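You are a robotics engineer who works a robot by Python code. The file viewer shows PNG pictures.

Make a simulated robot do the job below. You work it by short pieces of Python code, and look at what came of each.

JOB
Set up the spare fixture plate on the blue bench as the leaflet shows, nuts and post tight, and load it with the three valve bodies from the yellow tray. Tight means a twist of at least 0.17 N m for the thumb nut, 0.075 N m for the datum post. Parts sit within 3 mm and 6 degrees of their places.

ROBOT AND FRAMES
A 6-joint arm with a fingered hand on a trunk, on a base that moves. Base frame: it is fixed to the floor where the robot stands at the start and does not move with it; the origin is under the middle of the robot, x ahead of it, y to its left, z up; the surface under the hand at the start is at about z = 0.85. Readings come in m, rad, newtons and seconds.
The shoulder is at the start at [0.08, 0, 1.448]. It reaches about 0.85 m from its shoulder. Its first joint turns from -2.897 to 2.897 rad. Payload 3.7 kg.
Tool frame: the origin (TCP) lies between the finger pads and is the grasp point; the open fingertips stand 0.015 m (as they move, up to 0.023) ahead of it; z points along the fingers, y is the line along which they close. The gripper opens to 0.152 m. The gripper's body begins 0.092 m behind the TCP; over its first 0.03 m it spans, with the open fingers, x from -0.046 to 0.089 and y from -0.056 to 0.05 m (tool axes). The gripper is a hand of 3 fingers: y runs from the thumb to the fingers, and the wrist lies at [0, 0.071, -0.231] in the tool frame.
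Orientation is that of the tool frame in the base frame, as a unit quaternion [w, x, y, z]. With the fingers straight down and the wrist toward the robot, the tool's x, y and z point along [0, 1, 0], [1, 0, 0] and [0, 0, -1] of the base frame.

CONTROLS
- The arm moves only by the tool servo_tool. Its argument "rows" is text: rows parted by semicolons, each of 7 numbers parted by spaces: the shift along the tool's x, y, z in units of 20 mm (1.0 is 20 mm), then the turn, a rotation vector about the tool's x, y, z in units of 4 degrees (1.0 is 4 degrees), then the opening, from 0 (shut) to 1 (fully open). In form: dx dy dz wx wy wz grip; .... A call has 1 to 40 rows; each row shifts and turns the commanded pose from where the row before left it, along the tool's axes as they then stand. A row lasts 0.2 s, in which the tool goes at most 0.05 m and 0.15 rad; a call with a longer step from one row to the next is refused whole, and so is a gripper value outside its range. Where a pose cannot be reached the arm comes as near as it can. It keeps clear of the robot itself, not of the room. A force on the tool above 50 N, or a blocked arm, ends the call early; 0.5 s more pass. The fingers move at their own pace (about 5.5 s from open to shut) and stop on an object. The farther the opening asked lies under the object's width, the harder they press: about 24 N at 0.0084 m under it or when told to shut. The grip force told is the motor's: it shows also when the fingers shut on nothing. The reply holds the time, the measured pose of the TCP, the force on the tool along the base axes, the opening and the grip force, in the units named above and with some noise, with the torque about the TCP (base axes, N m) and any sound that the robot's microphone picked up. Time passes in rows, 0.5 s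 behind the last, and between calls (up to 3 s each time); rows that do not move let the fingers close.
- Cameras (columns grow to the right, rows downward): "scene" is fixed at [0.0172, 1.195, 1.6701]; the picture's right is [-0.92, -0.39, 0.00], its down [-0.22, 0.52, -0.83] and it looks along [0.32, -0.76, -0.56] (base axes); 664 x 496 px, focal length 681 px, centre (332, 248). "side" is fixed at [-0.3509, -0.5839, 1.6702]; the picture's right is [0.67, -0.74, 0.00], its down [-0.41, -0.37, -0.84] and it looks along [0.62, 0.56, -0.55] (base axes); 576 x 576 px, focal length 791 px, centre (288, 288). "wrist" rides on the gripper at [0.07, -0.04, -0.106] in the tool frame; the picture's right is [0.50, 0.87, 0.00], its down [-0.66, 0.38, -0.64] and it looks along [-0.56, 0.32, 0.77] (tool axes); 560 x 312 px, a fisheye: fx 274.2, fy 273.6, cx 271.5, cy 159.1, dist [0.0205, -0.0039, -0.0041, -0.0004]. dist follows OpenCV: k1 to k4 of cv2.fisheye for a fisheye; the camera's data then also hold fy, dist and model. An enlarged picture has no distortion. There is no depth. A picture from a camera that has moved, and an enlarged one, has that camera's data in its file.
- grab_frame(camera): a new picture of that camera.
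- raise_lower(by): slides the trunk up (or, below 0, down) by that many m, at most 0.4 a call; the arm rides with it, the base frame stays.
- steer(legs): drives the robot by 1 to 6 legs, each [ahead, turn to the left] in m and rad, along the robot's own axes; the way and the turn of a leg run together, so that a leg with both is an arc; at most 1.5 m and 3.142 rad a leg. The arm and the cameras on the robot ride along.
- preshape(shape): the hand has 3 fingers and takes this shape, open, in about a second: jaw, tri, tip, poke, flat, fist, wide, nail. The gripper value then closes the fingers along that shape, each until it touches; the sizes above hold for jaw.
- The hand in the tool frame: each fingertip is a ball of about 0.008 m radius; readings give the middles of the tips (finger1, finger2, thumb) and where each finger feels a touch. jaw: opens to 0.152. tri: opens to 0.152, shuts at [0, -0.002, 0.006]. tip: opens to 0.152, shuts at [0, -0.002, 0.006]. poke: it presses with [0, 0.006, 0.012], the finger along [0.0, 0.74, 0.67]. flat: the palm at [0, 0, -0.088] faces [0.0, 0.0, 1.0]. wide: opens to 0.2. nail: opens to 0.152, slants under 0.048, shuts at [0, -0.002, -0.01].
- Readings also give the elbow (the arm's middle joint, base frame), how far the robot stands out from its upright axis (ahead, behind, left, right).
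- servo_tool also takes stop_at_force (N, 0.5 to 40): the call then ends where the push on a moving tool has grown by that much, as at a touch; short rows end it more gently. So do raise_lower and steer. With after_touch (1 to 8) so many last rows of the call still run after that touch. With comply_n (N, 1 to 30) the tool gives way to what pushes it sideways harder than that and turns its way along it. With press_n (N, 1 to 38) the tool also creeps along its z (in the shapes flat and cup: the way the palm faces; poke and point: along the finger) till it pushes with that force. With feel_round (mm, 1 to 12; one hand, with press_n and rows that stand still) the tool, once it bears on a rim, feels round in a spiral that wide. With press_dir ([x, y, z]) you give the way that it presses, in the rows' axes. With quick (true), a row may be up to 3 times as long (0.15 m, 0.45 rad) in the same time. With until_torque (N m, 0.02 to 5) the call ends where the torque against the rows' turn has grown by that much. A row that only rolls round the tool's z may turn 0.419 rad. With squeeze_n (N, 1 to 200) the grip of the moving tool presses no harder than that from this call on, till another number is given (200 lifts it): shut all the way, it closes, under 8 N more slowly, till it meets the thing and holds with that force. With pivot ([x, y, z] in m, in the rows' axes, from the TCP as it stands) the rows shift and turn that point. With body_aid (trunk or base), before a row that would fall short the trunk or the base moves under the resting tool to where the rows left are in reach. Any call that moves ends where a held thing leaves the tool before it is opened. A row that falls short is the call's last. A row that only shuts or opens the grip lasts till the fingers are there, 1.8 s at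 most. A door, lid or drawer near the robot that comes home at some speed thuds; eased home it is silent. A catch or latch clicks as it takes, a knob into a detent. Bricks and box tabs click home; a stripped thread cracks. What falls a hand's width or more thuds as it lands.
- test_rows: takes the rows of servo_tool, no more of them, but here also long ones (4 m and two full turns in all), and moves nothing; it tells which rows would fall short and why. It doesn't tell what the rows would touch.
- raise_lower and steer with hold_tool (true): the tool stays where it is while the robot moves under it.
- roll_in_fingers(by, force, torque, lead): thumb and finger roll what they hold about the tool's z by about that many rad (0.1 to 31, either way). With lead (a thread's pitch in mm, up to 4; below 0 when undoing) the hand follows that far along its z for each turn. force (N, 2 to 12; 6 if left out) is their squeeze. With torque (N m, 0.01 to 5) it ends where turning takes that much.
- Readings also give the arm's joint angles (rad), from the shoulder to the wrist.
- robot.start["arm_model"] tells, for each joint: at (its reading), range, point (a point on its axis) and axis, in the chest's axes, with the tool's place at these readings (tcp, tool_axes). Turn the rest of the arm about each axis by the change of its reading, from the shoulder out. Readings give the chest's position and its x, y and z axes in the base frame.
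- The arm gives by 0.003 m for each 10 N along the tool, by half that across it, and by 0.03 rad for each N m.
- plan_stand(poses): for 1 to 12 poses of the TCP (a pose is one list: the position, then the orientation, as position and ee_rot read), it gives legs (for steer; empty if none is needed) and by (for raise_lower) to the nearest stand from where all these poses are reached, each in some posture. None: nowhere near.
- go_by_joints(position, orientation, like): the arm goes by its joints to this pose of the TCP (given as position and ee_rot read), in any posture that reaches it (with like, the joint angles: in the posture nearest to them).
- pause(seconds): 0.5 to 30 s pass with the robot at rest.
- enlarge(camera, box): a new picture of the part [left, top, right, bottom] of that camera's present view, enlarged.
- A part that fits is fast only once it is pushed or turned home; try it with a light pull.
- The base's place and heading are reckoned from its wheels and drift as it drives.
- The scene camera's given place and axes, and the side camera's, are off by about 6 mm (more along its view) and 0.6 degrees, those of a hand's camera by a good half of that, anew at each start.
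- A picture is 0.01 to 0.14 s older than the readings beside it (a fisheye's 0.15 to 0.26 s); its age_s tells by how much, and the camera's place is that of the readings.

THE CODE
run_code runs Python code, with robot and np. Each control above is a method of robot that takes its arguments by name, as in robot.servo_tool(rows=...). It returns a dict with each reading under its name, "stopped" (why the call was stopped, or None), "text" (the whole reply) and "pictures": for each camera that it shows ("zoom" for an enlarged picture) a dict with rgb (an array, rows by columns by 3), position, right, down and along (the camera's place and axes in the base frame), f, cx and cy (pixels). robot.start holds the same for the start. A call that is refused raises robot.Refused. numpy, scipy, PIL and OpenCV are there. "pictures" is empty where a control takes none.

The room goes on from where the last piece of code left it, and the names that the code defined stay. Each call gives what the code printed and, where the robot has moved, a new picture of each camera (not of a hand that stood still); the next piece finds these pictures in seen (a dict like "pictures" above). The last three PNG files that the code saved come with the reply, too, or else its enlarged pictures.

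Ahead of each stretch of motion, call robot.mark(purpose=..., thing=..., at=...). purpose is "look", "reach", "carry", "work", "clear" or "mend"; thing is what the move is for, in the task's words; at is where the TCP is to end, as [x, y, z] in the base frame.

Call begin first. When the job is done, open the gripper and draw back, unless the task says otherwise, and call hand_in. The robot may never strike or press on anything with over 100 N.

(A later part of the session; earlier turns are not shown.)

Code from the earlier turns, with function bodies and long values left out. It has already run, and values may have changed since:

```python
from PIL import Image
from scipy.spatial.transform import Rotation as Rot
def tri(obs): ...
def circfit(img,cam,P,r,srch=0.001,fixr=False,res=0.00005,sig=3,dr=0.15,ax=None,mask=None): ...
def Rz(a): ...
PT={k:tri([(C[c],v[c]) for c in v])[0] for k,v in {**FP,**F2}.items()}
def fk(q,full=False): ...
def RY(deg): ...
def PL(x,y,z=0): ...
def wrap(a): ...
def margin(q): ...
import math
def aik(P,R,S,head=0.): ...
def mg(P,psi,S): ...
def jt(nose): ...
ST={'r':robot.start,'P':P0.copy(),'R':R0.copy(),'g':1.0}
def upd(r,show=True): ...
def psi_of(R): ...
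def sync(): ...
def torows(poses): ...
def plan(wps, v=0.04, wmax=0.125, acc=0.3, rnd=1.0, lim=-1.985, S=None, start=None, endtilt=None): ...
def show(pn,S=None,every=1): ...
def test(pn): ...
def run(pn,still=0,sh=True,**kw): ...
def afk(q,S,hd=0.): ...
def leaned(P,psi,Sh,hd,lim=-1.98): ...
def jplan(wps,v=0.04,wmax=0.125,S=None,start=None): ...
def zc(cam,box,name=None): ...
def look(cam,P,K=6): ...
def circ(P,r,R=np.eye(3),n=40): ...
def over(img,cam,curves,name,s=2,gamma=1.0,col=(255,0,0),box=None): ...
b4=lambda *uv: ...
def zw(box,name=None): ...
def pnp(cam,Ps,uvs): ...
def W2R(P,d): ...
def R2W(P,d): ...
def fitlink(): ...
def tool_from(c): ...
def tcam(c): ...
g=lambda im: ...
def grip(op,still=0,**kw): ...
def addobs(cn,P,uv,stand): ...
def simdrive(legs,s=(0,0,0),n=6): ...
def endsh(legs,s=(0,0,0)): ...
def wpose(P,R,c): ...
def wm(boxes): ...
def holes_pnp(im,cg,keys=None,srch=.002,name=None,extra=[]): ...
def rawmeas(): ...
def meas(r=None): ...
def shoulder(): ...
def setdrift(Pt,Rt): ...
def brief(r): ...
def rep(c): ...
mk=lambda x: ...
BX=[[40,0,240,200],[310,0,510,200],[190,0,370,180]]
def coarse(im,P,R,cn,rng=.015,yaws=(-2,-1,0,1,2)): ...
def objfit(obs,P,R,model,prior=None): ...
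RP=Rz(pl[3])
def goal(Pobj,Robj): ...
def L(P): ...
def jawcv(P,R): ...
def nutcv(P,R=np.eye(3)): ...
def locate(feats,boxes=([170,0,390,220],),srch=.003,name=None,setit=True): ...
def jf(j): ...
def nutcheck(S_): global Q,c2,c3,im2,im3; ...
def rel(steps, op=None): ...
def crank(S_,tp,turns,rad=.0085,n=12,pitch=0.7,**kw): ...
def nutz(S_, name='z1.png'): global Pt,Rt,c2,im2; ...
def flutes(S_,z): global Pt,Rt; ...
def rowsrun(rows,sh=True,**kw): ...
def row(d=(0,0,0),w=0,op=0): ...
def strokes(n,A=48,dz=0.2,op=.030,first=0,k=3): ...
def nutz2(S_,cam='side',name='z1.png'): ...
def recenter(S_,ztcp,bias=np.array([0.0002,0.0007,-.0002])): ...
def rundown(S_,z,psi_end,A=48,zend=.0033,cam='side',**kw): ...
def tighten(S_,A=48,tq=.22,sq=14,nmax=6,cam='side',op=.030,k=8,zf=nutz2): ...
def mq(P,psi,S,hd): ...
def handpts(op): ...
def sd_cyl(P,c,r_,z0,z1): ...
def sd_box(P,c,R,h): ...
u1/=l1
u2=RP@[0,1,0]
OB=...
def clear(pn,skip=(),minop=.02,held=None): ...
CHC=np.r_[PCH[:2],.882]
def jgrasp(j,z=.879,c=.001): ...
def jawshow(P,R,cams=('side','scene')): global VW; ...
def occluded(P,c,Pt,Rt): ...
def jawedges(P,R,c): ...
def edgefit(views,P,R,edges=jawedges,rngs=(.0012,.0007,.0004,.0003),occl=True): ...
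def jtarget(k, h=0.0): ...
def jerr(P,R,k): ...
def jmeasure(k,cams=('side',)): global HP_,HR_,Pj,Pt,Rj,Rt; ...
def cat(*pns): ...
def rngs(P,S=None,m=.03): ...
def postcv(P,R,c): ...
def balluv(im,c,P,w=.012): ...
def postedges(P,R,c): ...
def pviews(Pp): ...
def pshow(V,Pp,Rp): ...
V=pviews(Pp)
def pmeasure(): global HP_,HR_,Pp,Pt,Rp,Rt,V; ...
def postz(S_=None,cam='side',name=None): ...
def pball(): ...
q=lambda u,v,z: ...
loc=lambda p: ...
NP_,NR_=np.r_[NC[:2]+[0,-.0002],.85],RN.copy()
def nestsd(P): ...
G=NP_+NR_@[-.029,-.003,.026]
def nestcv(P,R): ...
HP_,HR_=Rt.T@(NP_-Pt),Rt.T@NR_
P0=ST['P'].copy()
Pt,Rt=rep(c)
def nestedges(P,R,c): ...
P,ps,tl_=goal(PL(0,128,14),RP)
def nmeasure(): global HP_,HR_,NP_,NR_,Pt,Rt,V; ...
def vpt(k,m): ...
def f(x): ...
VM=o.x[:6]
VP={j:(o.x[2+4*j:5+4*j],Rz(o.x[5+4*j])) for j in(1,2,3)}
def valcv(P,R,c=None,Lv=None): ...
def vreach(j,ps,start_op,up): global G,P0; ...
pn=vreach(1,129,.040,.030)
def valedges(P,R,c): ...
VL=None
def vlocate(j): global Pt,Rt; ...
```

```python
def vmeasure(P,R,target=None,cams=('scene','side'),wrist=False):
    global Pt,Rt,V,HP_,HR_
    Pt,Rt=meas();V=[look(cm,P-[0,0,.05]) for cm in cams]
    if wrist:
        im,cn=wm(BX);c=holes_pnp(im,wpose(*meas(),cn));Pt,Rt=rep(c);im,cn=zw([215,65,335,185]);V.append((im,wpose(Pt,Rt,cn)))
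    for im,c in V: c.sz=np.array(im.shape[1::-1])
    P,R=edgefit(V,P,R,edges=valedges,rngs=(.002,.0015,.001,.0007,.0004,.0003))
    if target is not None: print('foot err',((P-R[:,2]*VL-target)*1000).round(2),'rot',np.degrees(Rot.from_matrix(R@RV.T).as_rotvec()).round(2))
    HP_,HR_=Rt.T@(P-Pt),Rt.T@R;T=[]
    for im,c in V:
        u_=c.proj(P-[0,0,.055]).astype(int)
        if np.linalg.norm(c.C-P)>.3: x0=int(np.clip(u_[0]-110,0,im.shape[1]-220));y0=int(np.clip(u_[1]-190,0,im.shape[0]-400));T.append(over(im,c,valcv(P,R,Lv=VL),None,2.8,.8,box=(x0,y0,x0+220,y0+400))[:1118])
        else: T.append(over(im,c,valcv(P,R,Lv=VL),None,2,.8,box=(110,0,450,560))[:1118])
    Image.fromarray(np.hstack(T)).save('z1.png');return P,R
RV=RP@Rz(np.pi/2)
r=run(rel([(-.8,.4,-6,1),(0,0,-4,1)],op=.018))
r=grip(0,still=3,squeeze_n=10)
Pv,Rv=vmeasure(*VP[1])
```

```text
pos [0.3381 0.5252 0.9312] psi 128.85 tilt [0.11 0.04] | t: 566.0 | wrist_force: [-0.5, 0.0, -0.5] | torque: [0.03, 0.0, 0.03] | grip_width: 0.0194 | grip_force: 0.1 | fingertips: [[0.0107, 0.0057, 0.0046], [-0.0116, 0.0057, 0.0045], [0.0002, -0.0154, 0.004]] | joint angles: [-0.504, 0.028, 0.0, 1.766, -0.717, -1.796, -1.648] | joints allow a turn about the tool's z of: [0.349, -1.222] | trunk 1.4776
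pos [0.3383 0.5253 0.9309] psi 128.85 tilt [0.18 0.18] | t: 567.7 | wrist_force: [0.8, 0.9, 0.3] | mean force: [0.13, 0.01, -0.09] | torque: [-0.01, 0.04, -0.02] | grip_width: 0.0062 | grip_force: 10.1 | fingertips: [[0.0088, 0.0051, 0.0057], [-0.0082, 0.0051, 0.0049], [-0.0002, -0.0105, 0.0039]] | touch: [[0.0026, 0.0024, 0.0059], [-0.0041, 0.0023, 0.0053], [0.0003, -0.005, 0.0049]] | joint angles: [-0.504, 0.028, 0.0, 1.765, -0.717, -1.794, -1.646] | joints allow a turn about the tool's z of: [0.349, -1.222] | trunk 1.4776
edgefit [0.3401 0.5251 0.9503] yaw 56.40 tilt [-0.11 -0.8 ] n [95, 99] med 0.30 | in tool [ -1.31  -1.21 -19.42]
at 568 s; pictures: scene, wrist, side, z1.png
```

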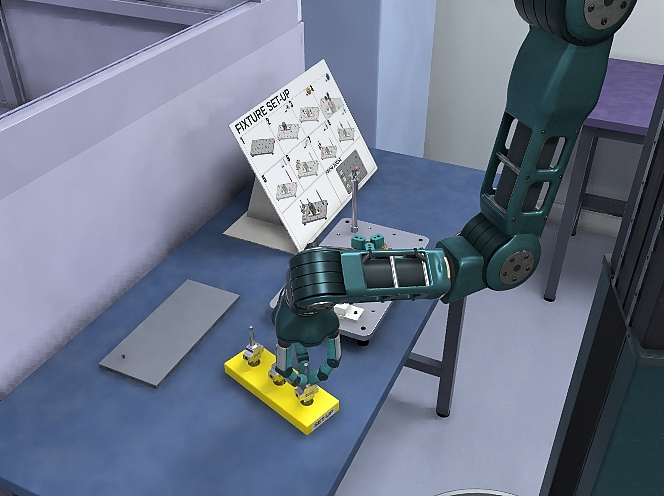

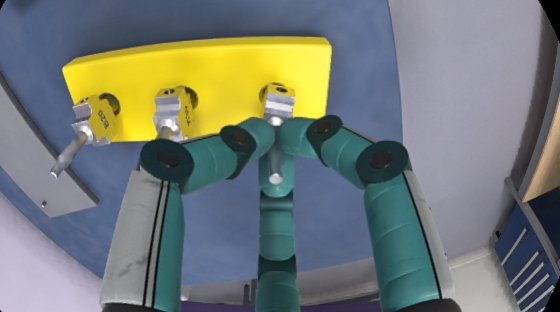

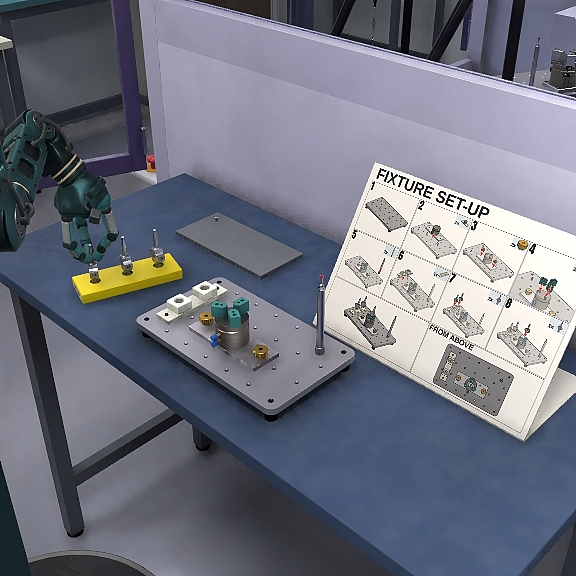

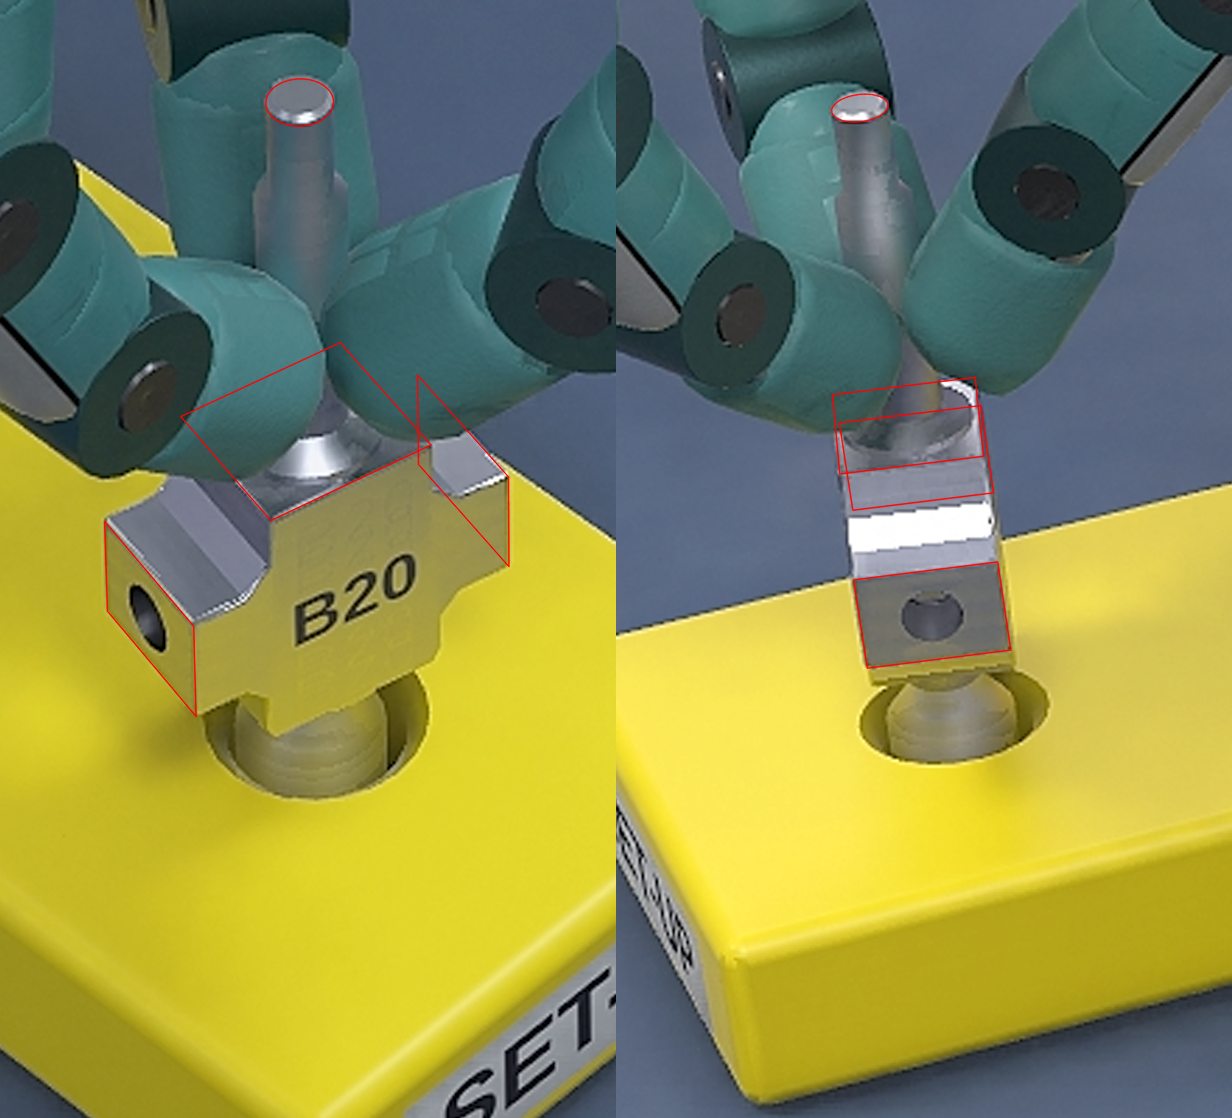

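```python
def vcarry(T,ztcp,j,up=.028):
    global P,ps
    HP0=HP_.copy();P,ps,tl_=goal(T,RV);P=np.r_[T[:2],ztcp];P0=ST['P'].copy();d=P-P0;d[2]=0;d/=np.linalg.norm(d)
    held=np.array([[0,0,z,r_] for z,r_ in((.036,.019),(.055,.01),(.073,.008))])
    pn=plan([(P0+[0,0,up],None,None,.014),(P0+d*.03+[0,0,up+.025],ST['psi']+5,None,.03),(P-d*.02+[0,0,.008],ps,None,.036),(P,ps,None,.012)],rnd=1.2)
    print(P,ps);ok=clear(pn,skip=('v%d'%j,),minop=.008,held=held)>0;test(pn);return pn if ok else None
T1=NP_+NR_@[-.029,0,.024];T2=NP_+NR_@[.029,0,.024]
pn=vcarry(T1,.991,1)
robot.mark(purpose='carry',thing='valve body',at=L(np.r_[T1[:2],.967]))
r=run(pn,still=2)
Pt,Rt=meas();Pv,Rv=vmeasure(Pt+Rt@[0,0,HP_[2]],Rt@HR_)
```

```text
[0.3681 0.3174 0.991 ] 160.0291965316787
clearance {'plate': (28, 11, 'held'), 'npins': (28, 11, 'held'), 'v2': (20, 0, 'th'), 'nest': (4, 11, 'held')}
joint margin 0.076 rows 12 max tilt 0.0
every row is in reach
fingertips at the last pose, as now bent (base frame): [[0.372, 0.304, 0.985], [0.378, 0.319, 0.986], [0.389, 0.307, 0.986]]
pos [0.3675 0.3163 0.9906] psi 159.85 tilt [ 0.13 -0.19] | t: 570.8 | wrist_force: [-0.3, 0.4, -1.1] | mean force: [0.01, -0.11, -0.65] | torque: [0.04, 0.0, 0.04] | grip_width: 0.0062 | grip_force: 10.1 | fingertips: [[0.0088, 0.0051, 0.0057], [-0.0082, 0.0051, 0.0049], [-0.0002, -0.0105, 0.0039]] | touch: [[0.0029, 0.0016, 0.0067], [-0.004, 0.0025, 0.0053], [0.0, -0.0049, 0.0045]] | joint angles: [0.37, -0.162, 0.0, 2.196, -0.164, -1.351, -2.918] | joints allow a turn about the tool's z of: [1.222, 0.0] | trunk 1.4776
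edgefit [0.3691 0.3171 1.0106] yaw 86.95 tilt [ 0.12 -0.12] n [63, 82] med 0.26 | in tool [ -1.3   -1.28 -19.97]
at 571 s; pictures: scene, wrist, side, z1.png
```

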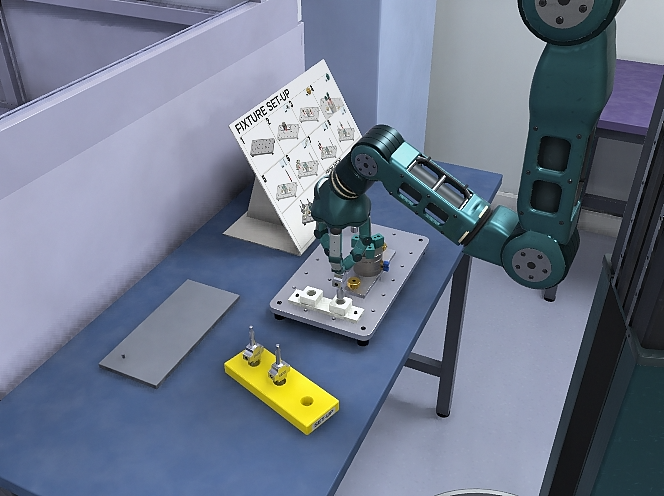

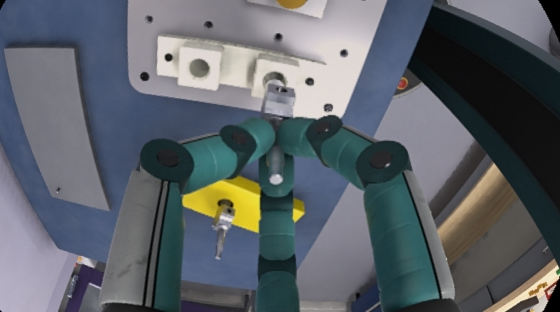

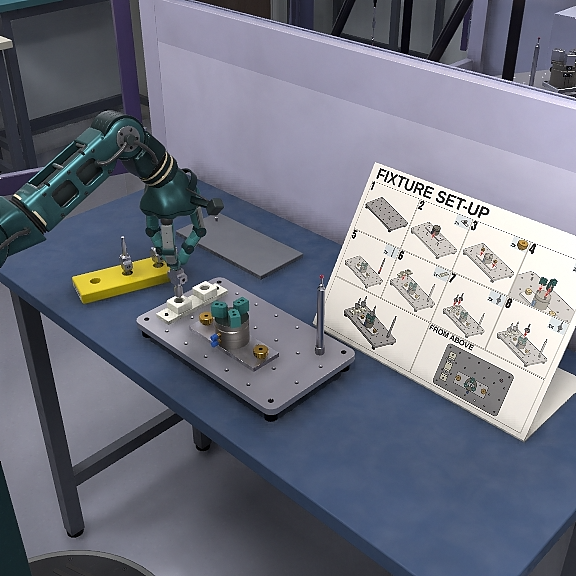

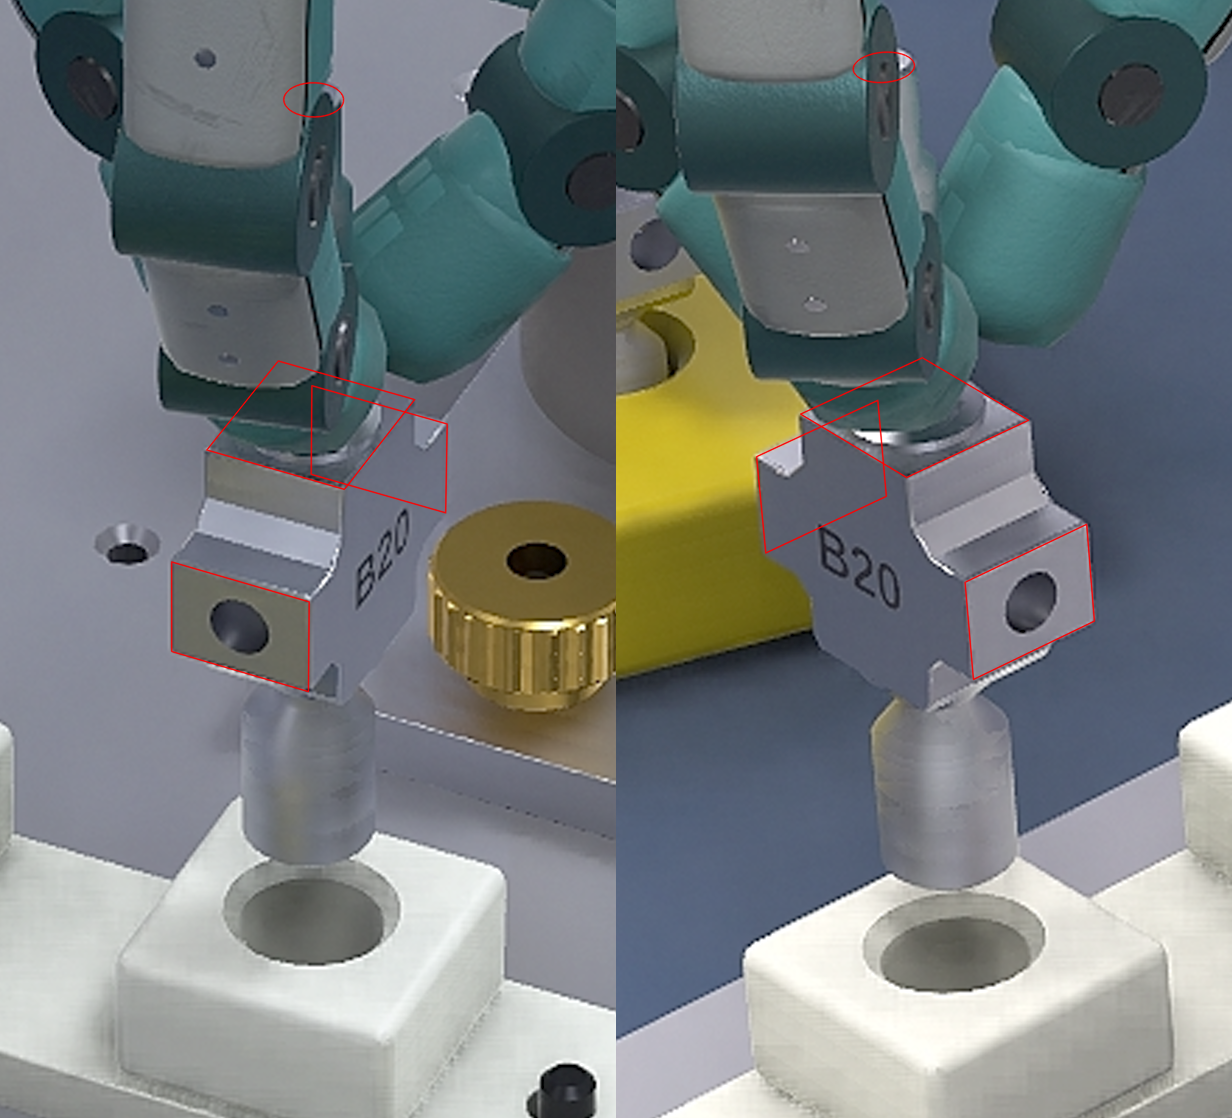

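```python
V=[look('scene',NP_),look('side',NP_)]
for im,c in V: c.sz=np.array(im.shape[1::-1])
NP_,NR_=edgefit(V,NP_,NR_,edges=nestedges)
T1=NP_+NR_@[-.029,0,.024];T2=NP_+NR_@[.029,0,.024]
for T in(T1,T2):
    ob=[]
    for im,c in V: Q,rr,s_=circfit(im,c,T,.0092,dr=.05);ob.append((c,c.proj(Q)));print(((Q-T)*1000).round(2),round(rr*1000,2))
    print(tri(ob),T)
VL=.0937
Pv,Rv=vmeasure(Pv,Rv,T1)
```

```text
edgefit [0.3972 0.3163 0.8818] yaw -2.41 tilt [-0.07 -0.48] n [174, 158] med 0.29 | in tool [-10.53 -27.5  108.86]
[ 0.43 -0.59  0.  ] 9.38
[0.66 1.05 0.  ] 9.38
(array([0.3682, 0.3176, 0.9065]), [array([0.1, 0.1]), array([ 0.1, -0.1])]) [0.3682 0.3173 0.9058]
[ 0.45 -0.56  0.  ] 9.37
[0.7  0.96 0.  ] 9.35
(array([0.4262, 0.3151, 0.9065]), [array([0.1, 0.1]), array([ 0.1, -0.1])]) [0.4261 0.3149 0.9058]
edgefit [0.3692 0.317  1.0106] yaw 87.06 tilt [ 0.32 -0.25] n [86, 102] med 0.22 | in tool [ -1.28  -1.44 -20.  ]
foot err [ 0.53  0.1  11.11] rot [ 0.25  0.32 -0.52]
at 571 s; pictures: z1.png
```

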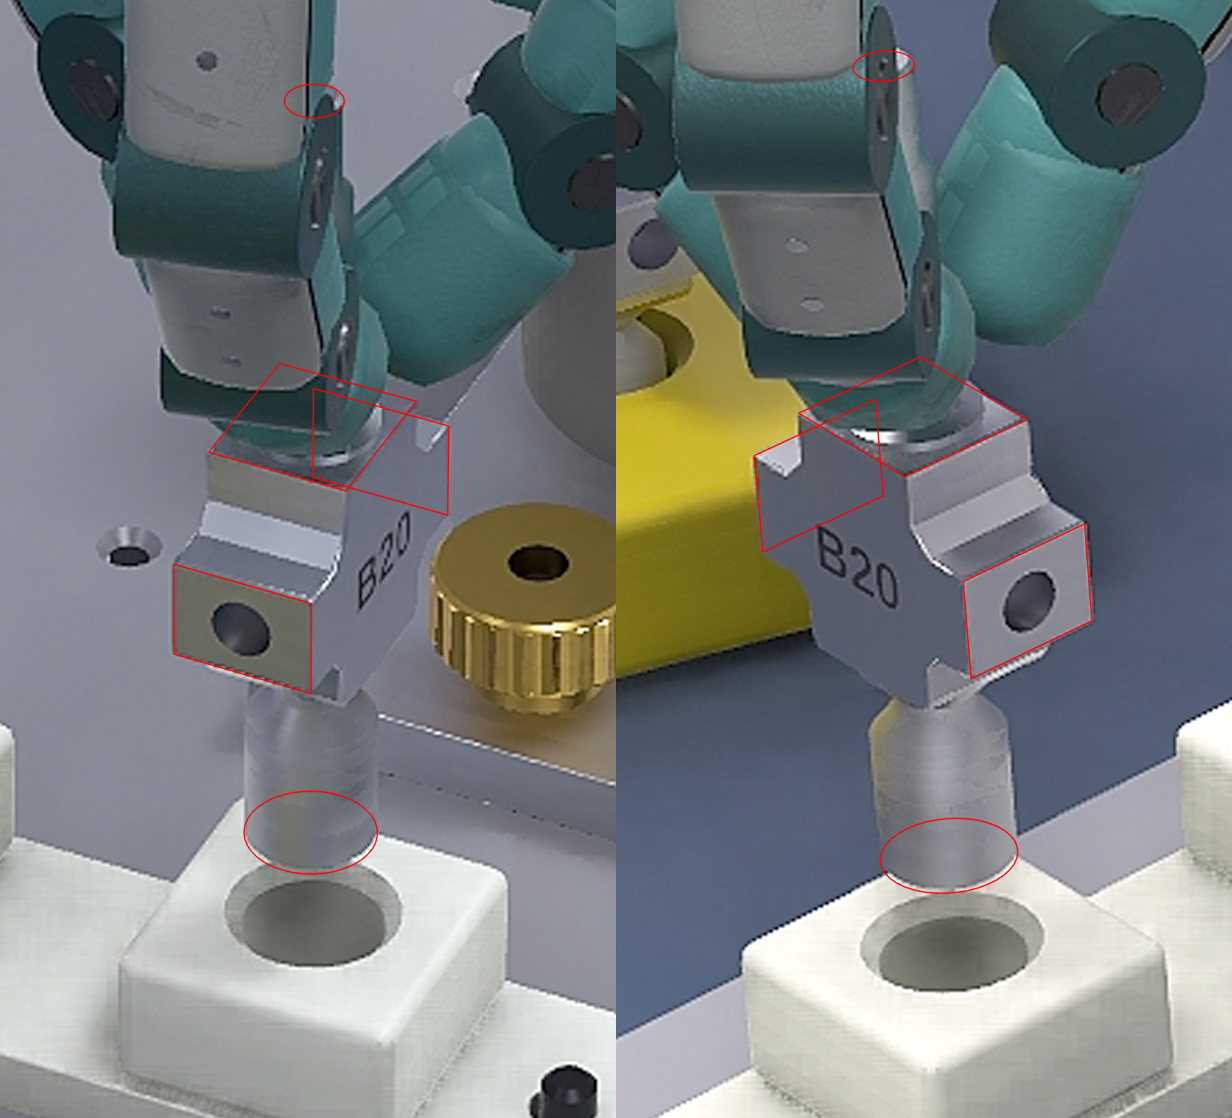

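```python
T1=np.array([.3682,.3176,.9065]);T2=np.array([.4262,.3151,.9065])
r=run(rel([(-.5,.2,-8,2),(0,0,-14,4),(0,0,-8,6)]),still=2,stop_at_force=3)
Pt,Rt=meas();Pv,Rv=vmeasure(Pt+Rt@HP_,Rt@HR_,T1)
```

```text
pos [0.3665 0.3167 0.9805] psi 159.85 tilt [-0.03 -0.16] | t: 572.3 | wrist_force: [0.3, 1.1, -0.8] | torque: [-0.02, -0.01, 0.0] | grip_width: 0.0062 | grip_force: 9.7 | fingertips: [[0.0088, 0.0051, 0.0057], [-0.0082, 0.0051, 0.0049], [-0.0002, -0.0105, 0.0039]] | touch: [[0.0032, 0.0024, 0.0065], [-0.0038, 0.0016, 0.0053], [-0.0003, -0.0053, 0.0049]] | joint angles: [0.368, -0.173, 0.0, 2.161, -0.166, -1.307, -2.909] | joints allow a turn about the tool's z of: [1.222, 0.0] | stopped in row 5: the force on the tool changed by as much as was asked; the commanded pose now lies on the row's line, as far along as the tool got | trunk 1.4792
STOPPED stopped in row 5: the force on the tool changed by as much as was asked; the commanded pose now lies on the row's line, as far along as the tool got
edgefit [0.3695 0.3173 0.9992] yaw 86.95 tilt [ 0.85 -0.12] n [83, 102] med 0.20 | in tool [ -1.57  -2.66 -18.73]
foot err [-0.05 -0.14 -0.96] rot [ 0.11  0.86 -0.63]
at 572 s; pictures: scene, wrist, side, z1.png
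```

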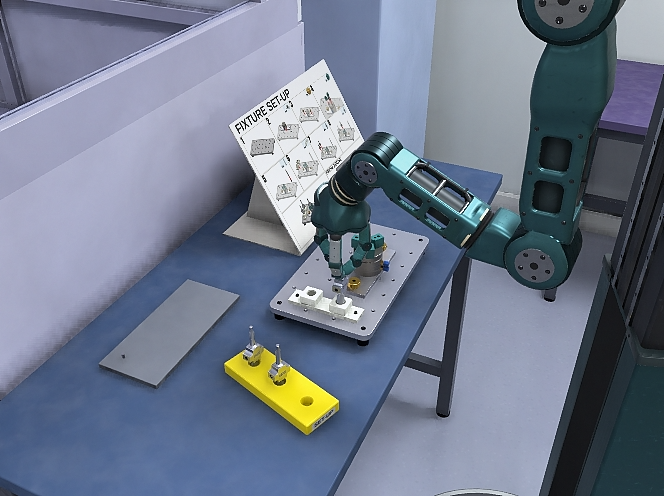

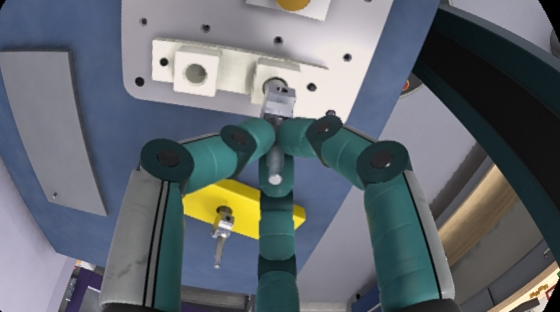

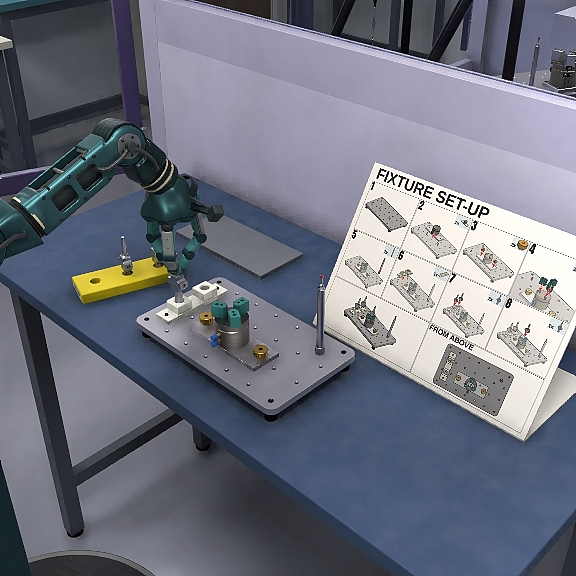

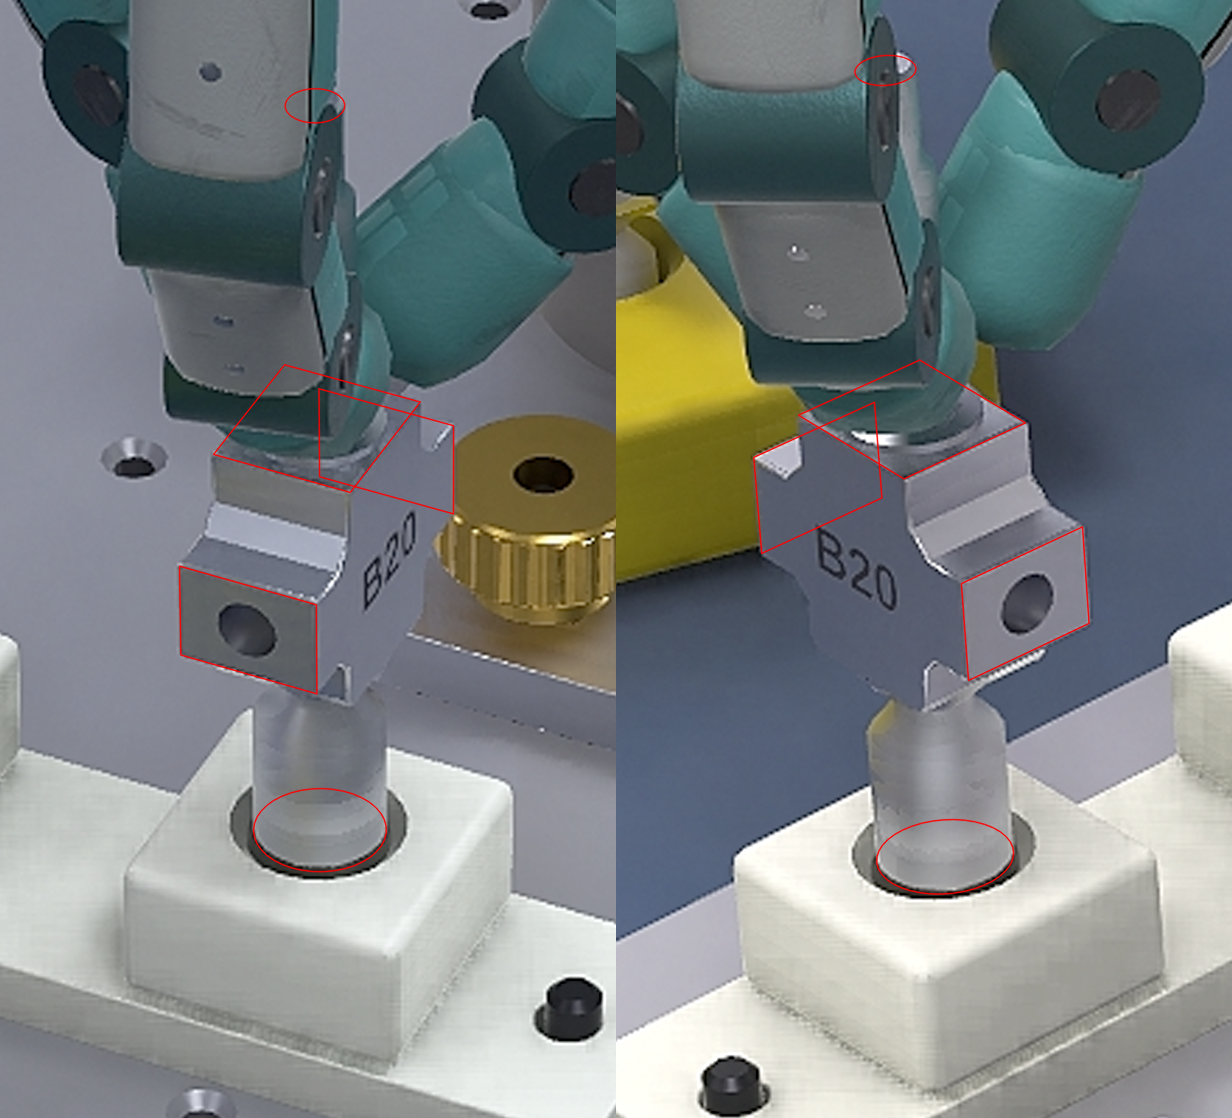

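```python
r=run(rel([(-.7,.2,-2,2),(0,0,-9,4),(0,0,-7,6)]),still=2,stop_at_force=4)
Pt,Rt=meas();Pv,Rv=vmeasure(Pt+Rt@HP_,RV,T1)
```

```text
pos [0.3665 0.3168 0.9646] psi 159.85 tilt [-0.03 -0.16] | t: 575.5 | wrist_force: [-1.0, 0.3, 0.9] | torque: [-0.02, -0.02, 0.01] | grip_width: 0.0067 | grip_force: 9.7 | fingertips: [[0.0088, 0.0051, 0.0057], [-0.0083, 0.0055, 0.0063], [-0.0002, -0.0105, 0.0039]] | touch: [[0.003, 0.0017, 0.0058], [-0.003, 0.0013, 0.006], [-0.0004, -0.0049, 0.0054]] | joint angles: [0.368, -0.187, 0.0, 2.112, -0.171, -1.244, -2.897] | joints allow a turn about the tool's z of: [1.396, 0.0] | stopped in row 13: the force on the tool changed by as much as was asked; the commanded pose now lies on the row's line, as far along as the tool got | trunk 1.4792
STOPPED stopped in row 13: the force on the tool changed by as much as was asked; the commanded pose now lies on the row's line, as far along as the tool got
edgefit [0.3682 0.3177 0.9837] yaw 86.81 tilt [-0.09  0.14] n [66, 80] med 0.21 | in tool [ -1.4   -1.32 -19.13]
foot err [  0.16  -0.15 -16.47] rot [-0.14 -0.09 -0.77]
at 576 s; pictures: scene, wrist, side, z1.png
```

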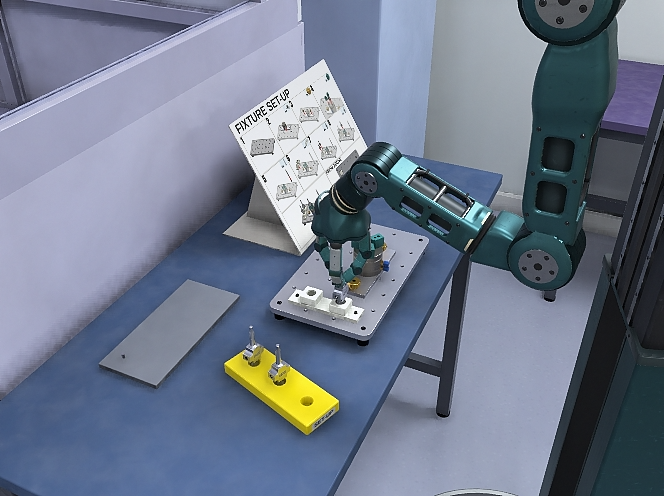

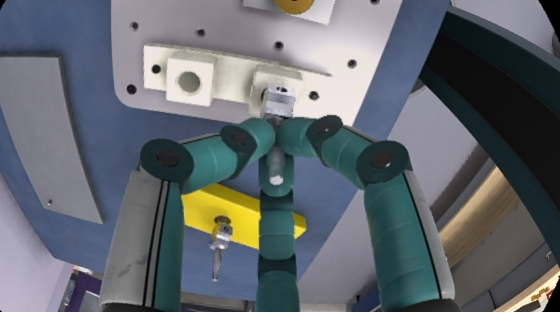

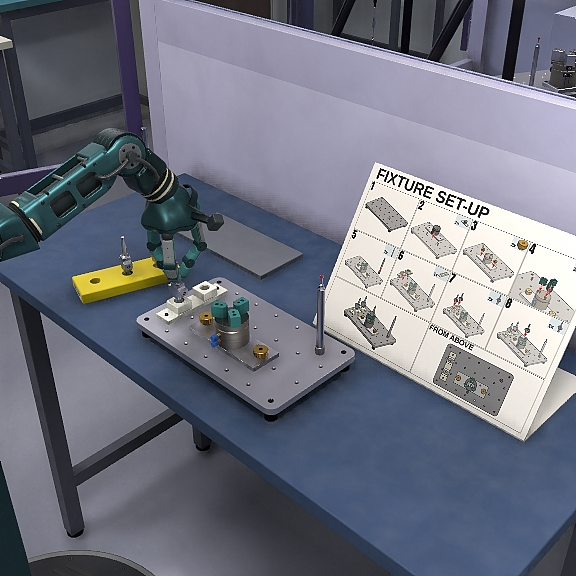

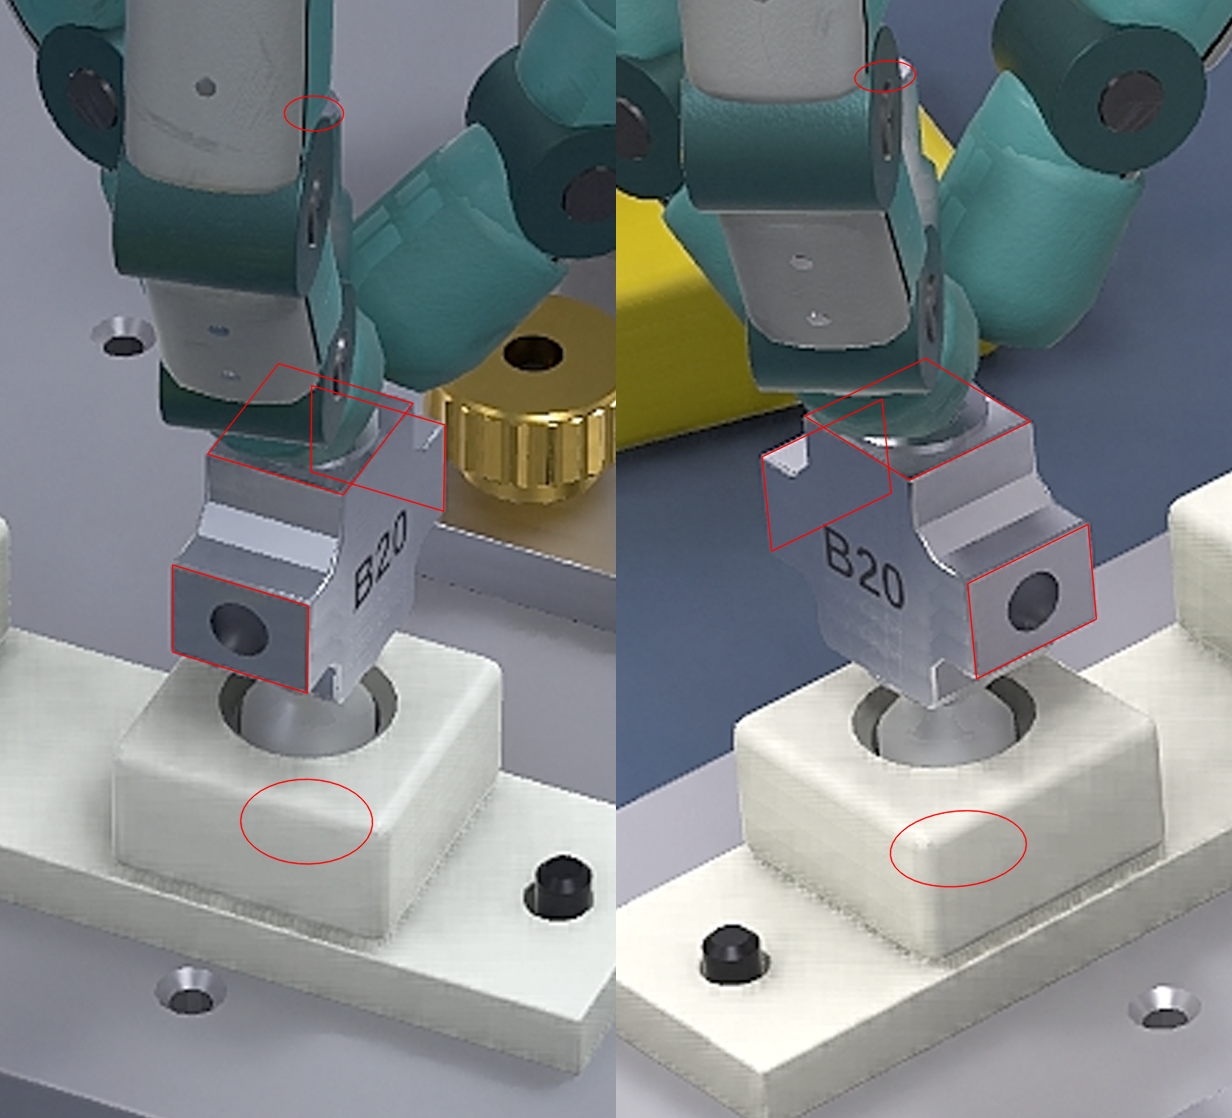

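```python
robot.mark(purpose='clear',thing='valve body',at=L(ST['P']+[0,0,.045]))
r=grip(.028,still=1)
Pv,Rv=vmeasure(Pv,Rv,T1);PT['v1top']=Pv.copy();VP[1]=(Pv,Rv)
def vreach(j,ps,up=.044):
    global G,P0
    G=np.r_[VP[j][0][:2],.931]-[.0015,0,0];P0=ST['P'].copy();d=G-P0;d[2]=0;d/=np.linalg.norm(d)
    pn=plan([(P0+[0,0,up],ST['psi']-3,None,.018),(P0+d*.04+[0,0,up],ST['psi']-10,None,.03),(np.r_[(G-d*.025)[:2],.984],ps,None),(G+[0,0,.042],ps,None,.022),(G+[0,0,.010],ps,None,.014)],rnd=1.2)
    clear(pn);test(pn);return pn
pn=vreach(2,130)
```

```text
pos [0.3666 0.3168 0.9643] psi 159.85 tilt [-0.03 -0.16] | t: 576.9 | wrist_force: [0.2, 0.1, -0.4] | mean force: [0.15, 0.22, 0.55] | torque: [-0.04, 0.02, -0.01] | grip_width: 0.0271 | grip_force: 0.1 | fingertips: [[0.019, 0.011, 0.0057], [-0.0194, 0.01, 0.0058], [-0.0004, -0.0222, 0.0063]] | joint angles: [0.367, -0.187, 0.0, 2.11, -0.171, -1.244, -2.897] | joints allow a turn about the tool's z of: [1.396, 0.0] | trunk 1.4793
edgefit [0.3682 0.3176 0.9838] yaw 86.69 tilt [0.06 0.26] n [72, 79] med 0.26 | in tool [ -1.26  -1.27 -19.52]
foot err [ -0.07  -0.46 -16.38] rot [-0.26  0.06 -0.89]
clearance {'v1': (7, 0, 'th'), 'v2': (7, 10, 'th'), 'v3': (20, 12, 'th')}
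joint margin 0.097 rows 13 max tilt 0.0
every row is in reach
fingertips at the last pose, as now bent (base frame): [[0.388, 0.493, 0.934], [0.418, 0.517, 0.934], [0.424, 0.48, 0.934]]
at 577 s; pictures: scene, wrist, side, z1.png
```

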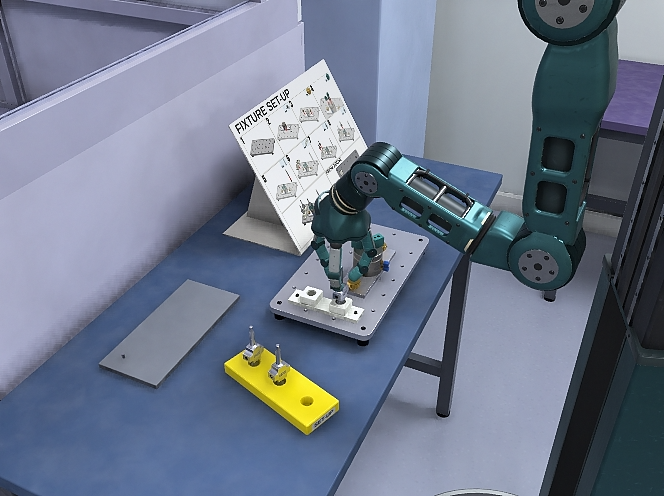

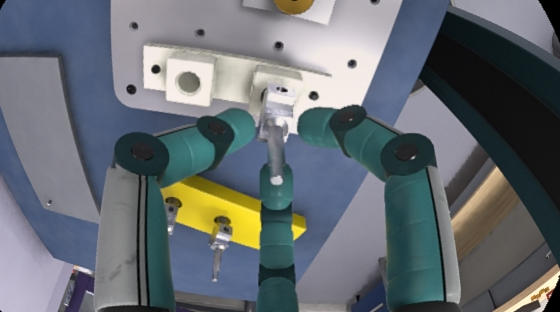

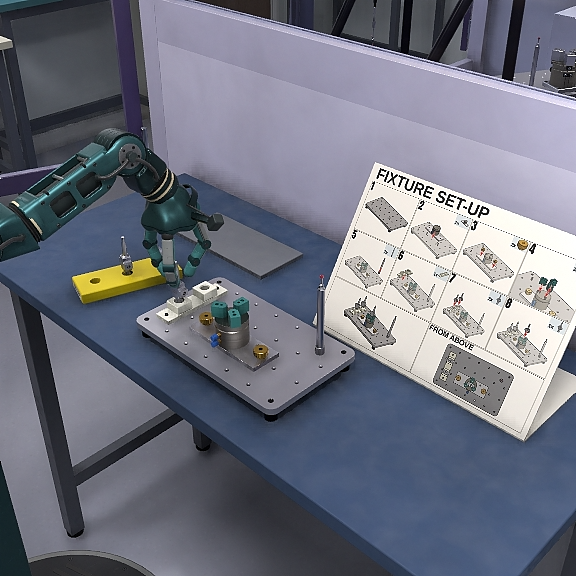

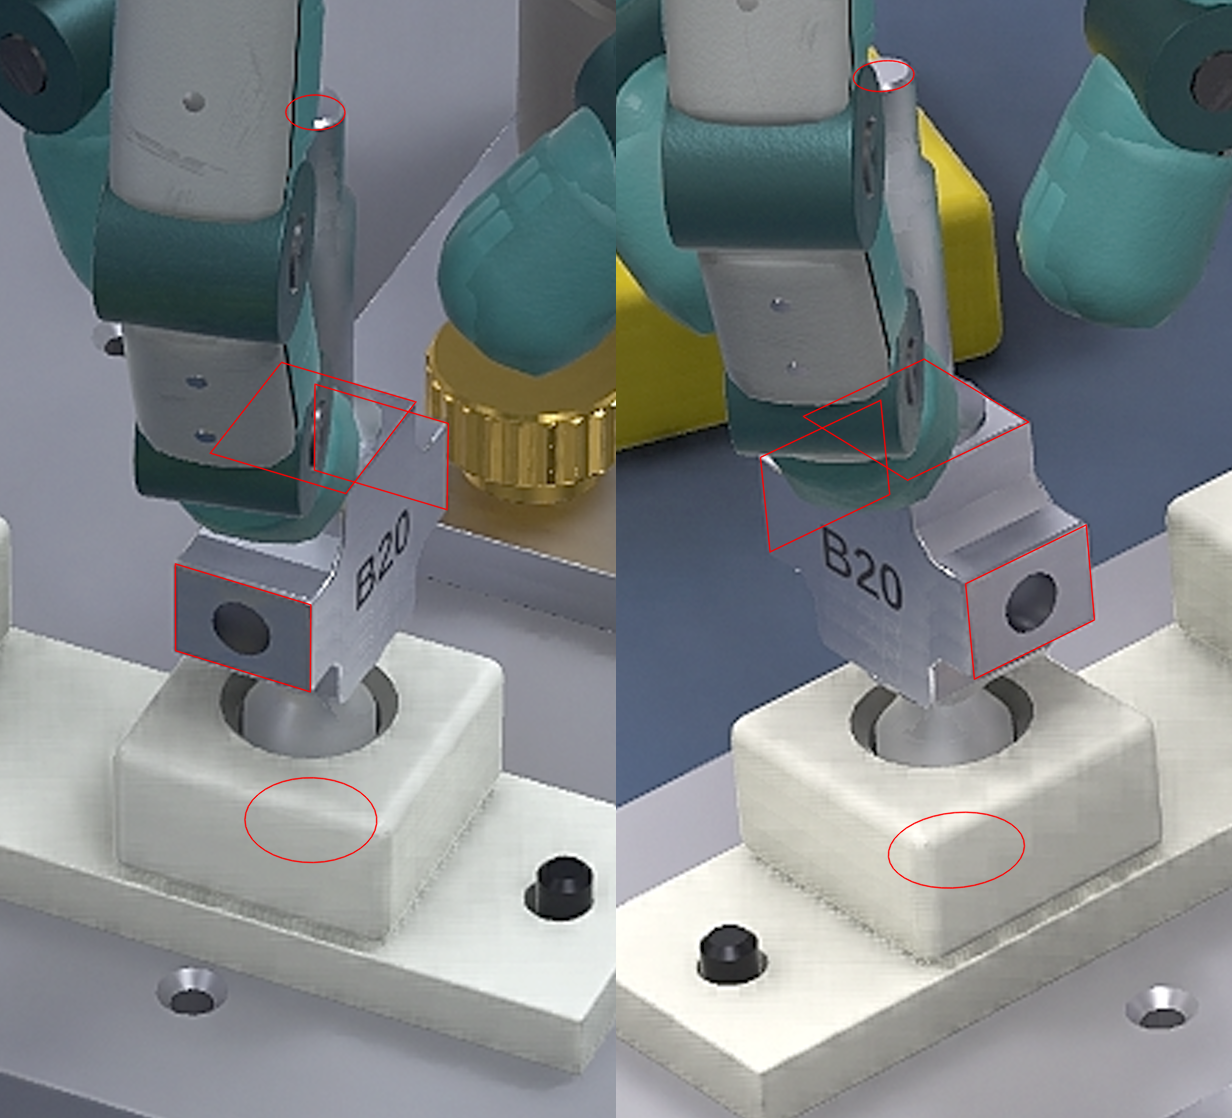

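```python
robot.mark(purpose='reach',thing='valve body',at=L(G))
r=run(pn,still=2);VL=None;P2,R2=vlocate(2);VL=.0937
```

```text
pos [0.3973 0.5038 0.9406] psi 130.34 tilt [ 0.23 -0.28] | t: 579.9 | wrist_force: [0.7, 0.7, 0.1] | mean force: [-0.07, -0.37, -0.45] | torque: [0.0, -0.01, 0.0] | grip_width: 0.0267 | grip_force: 0.1 | fingertips: [[0.019, 0.011, 0.0057], [-0.0194, 0.01, 0.0058], [-0.0004, -0.0222, 0.0063]] | joint angles: [-0.34, 0.12, 0.0, 1.686, -0.705, -1.686, -1.798] | joints allow a turn about the tool's z of: [0.524, -1.047] | trunk 1.4793
top offset [-1.07 -0.31 -0.3 ]
edgefit [0.3965 0.5015 0.9514] yaw 69.97 tilt [-0.36 -0.52] n [127] med 0.48 | in tool [  2.1   -1.31 -10.78]
fit offset [-1.5  -1.72  1.65] stem at grip in hand (world mm) [ -0.64  -2.08 -14.21]
at 580 s; pictures: scene, wrist, side, z1.png
```

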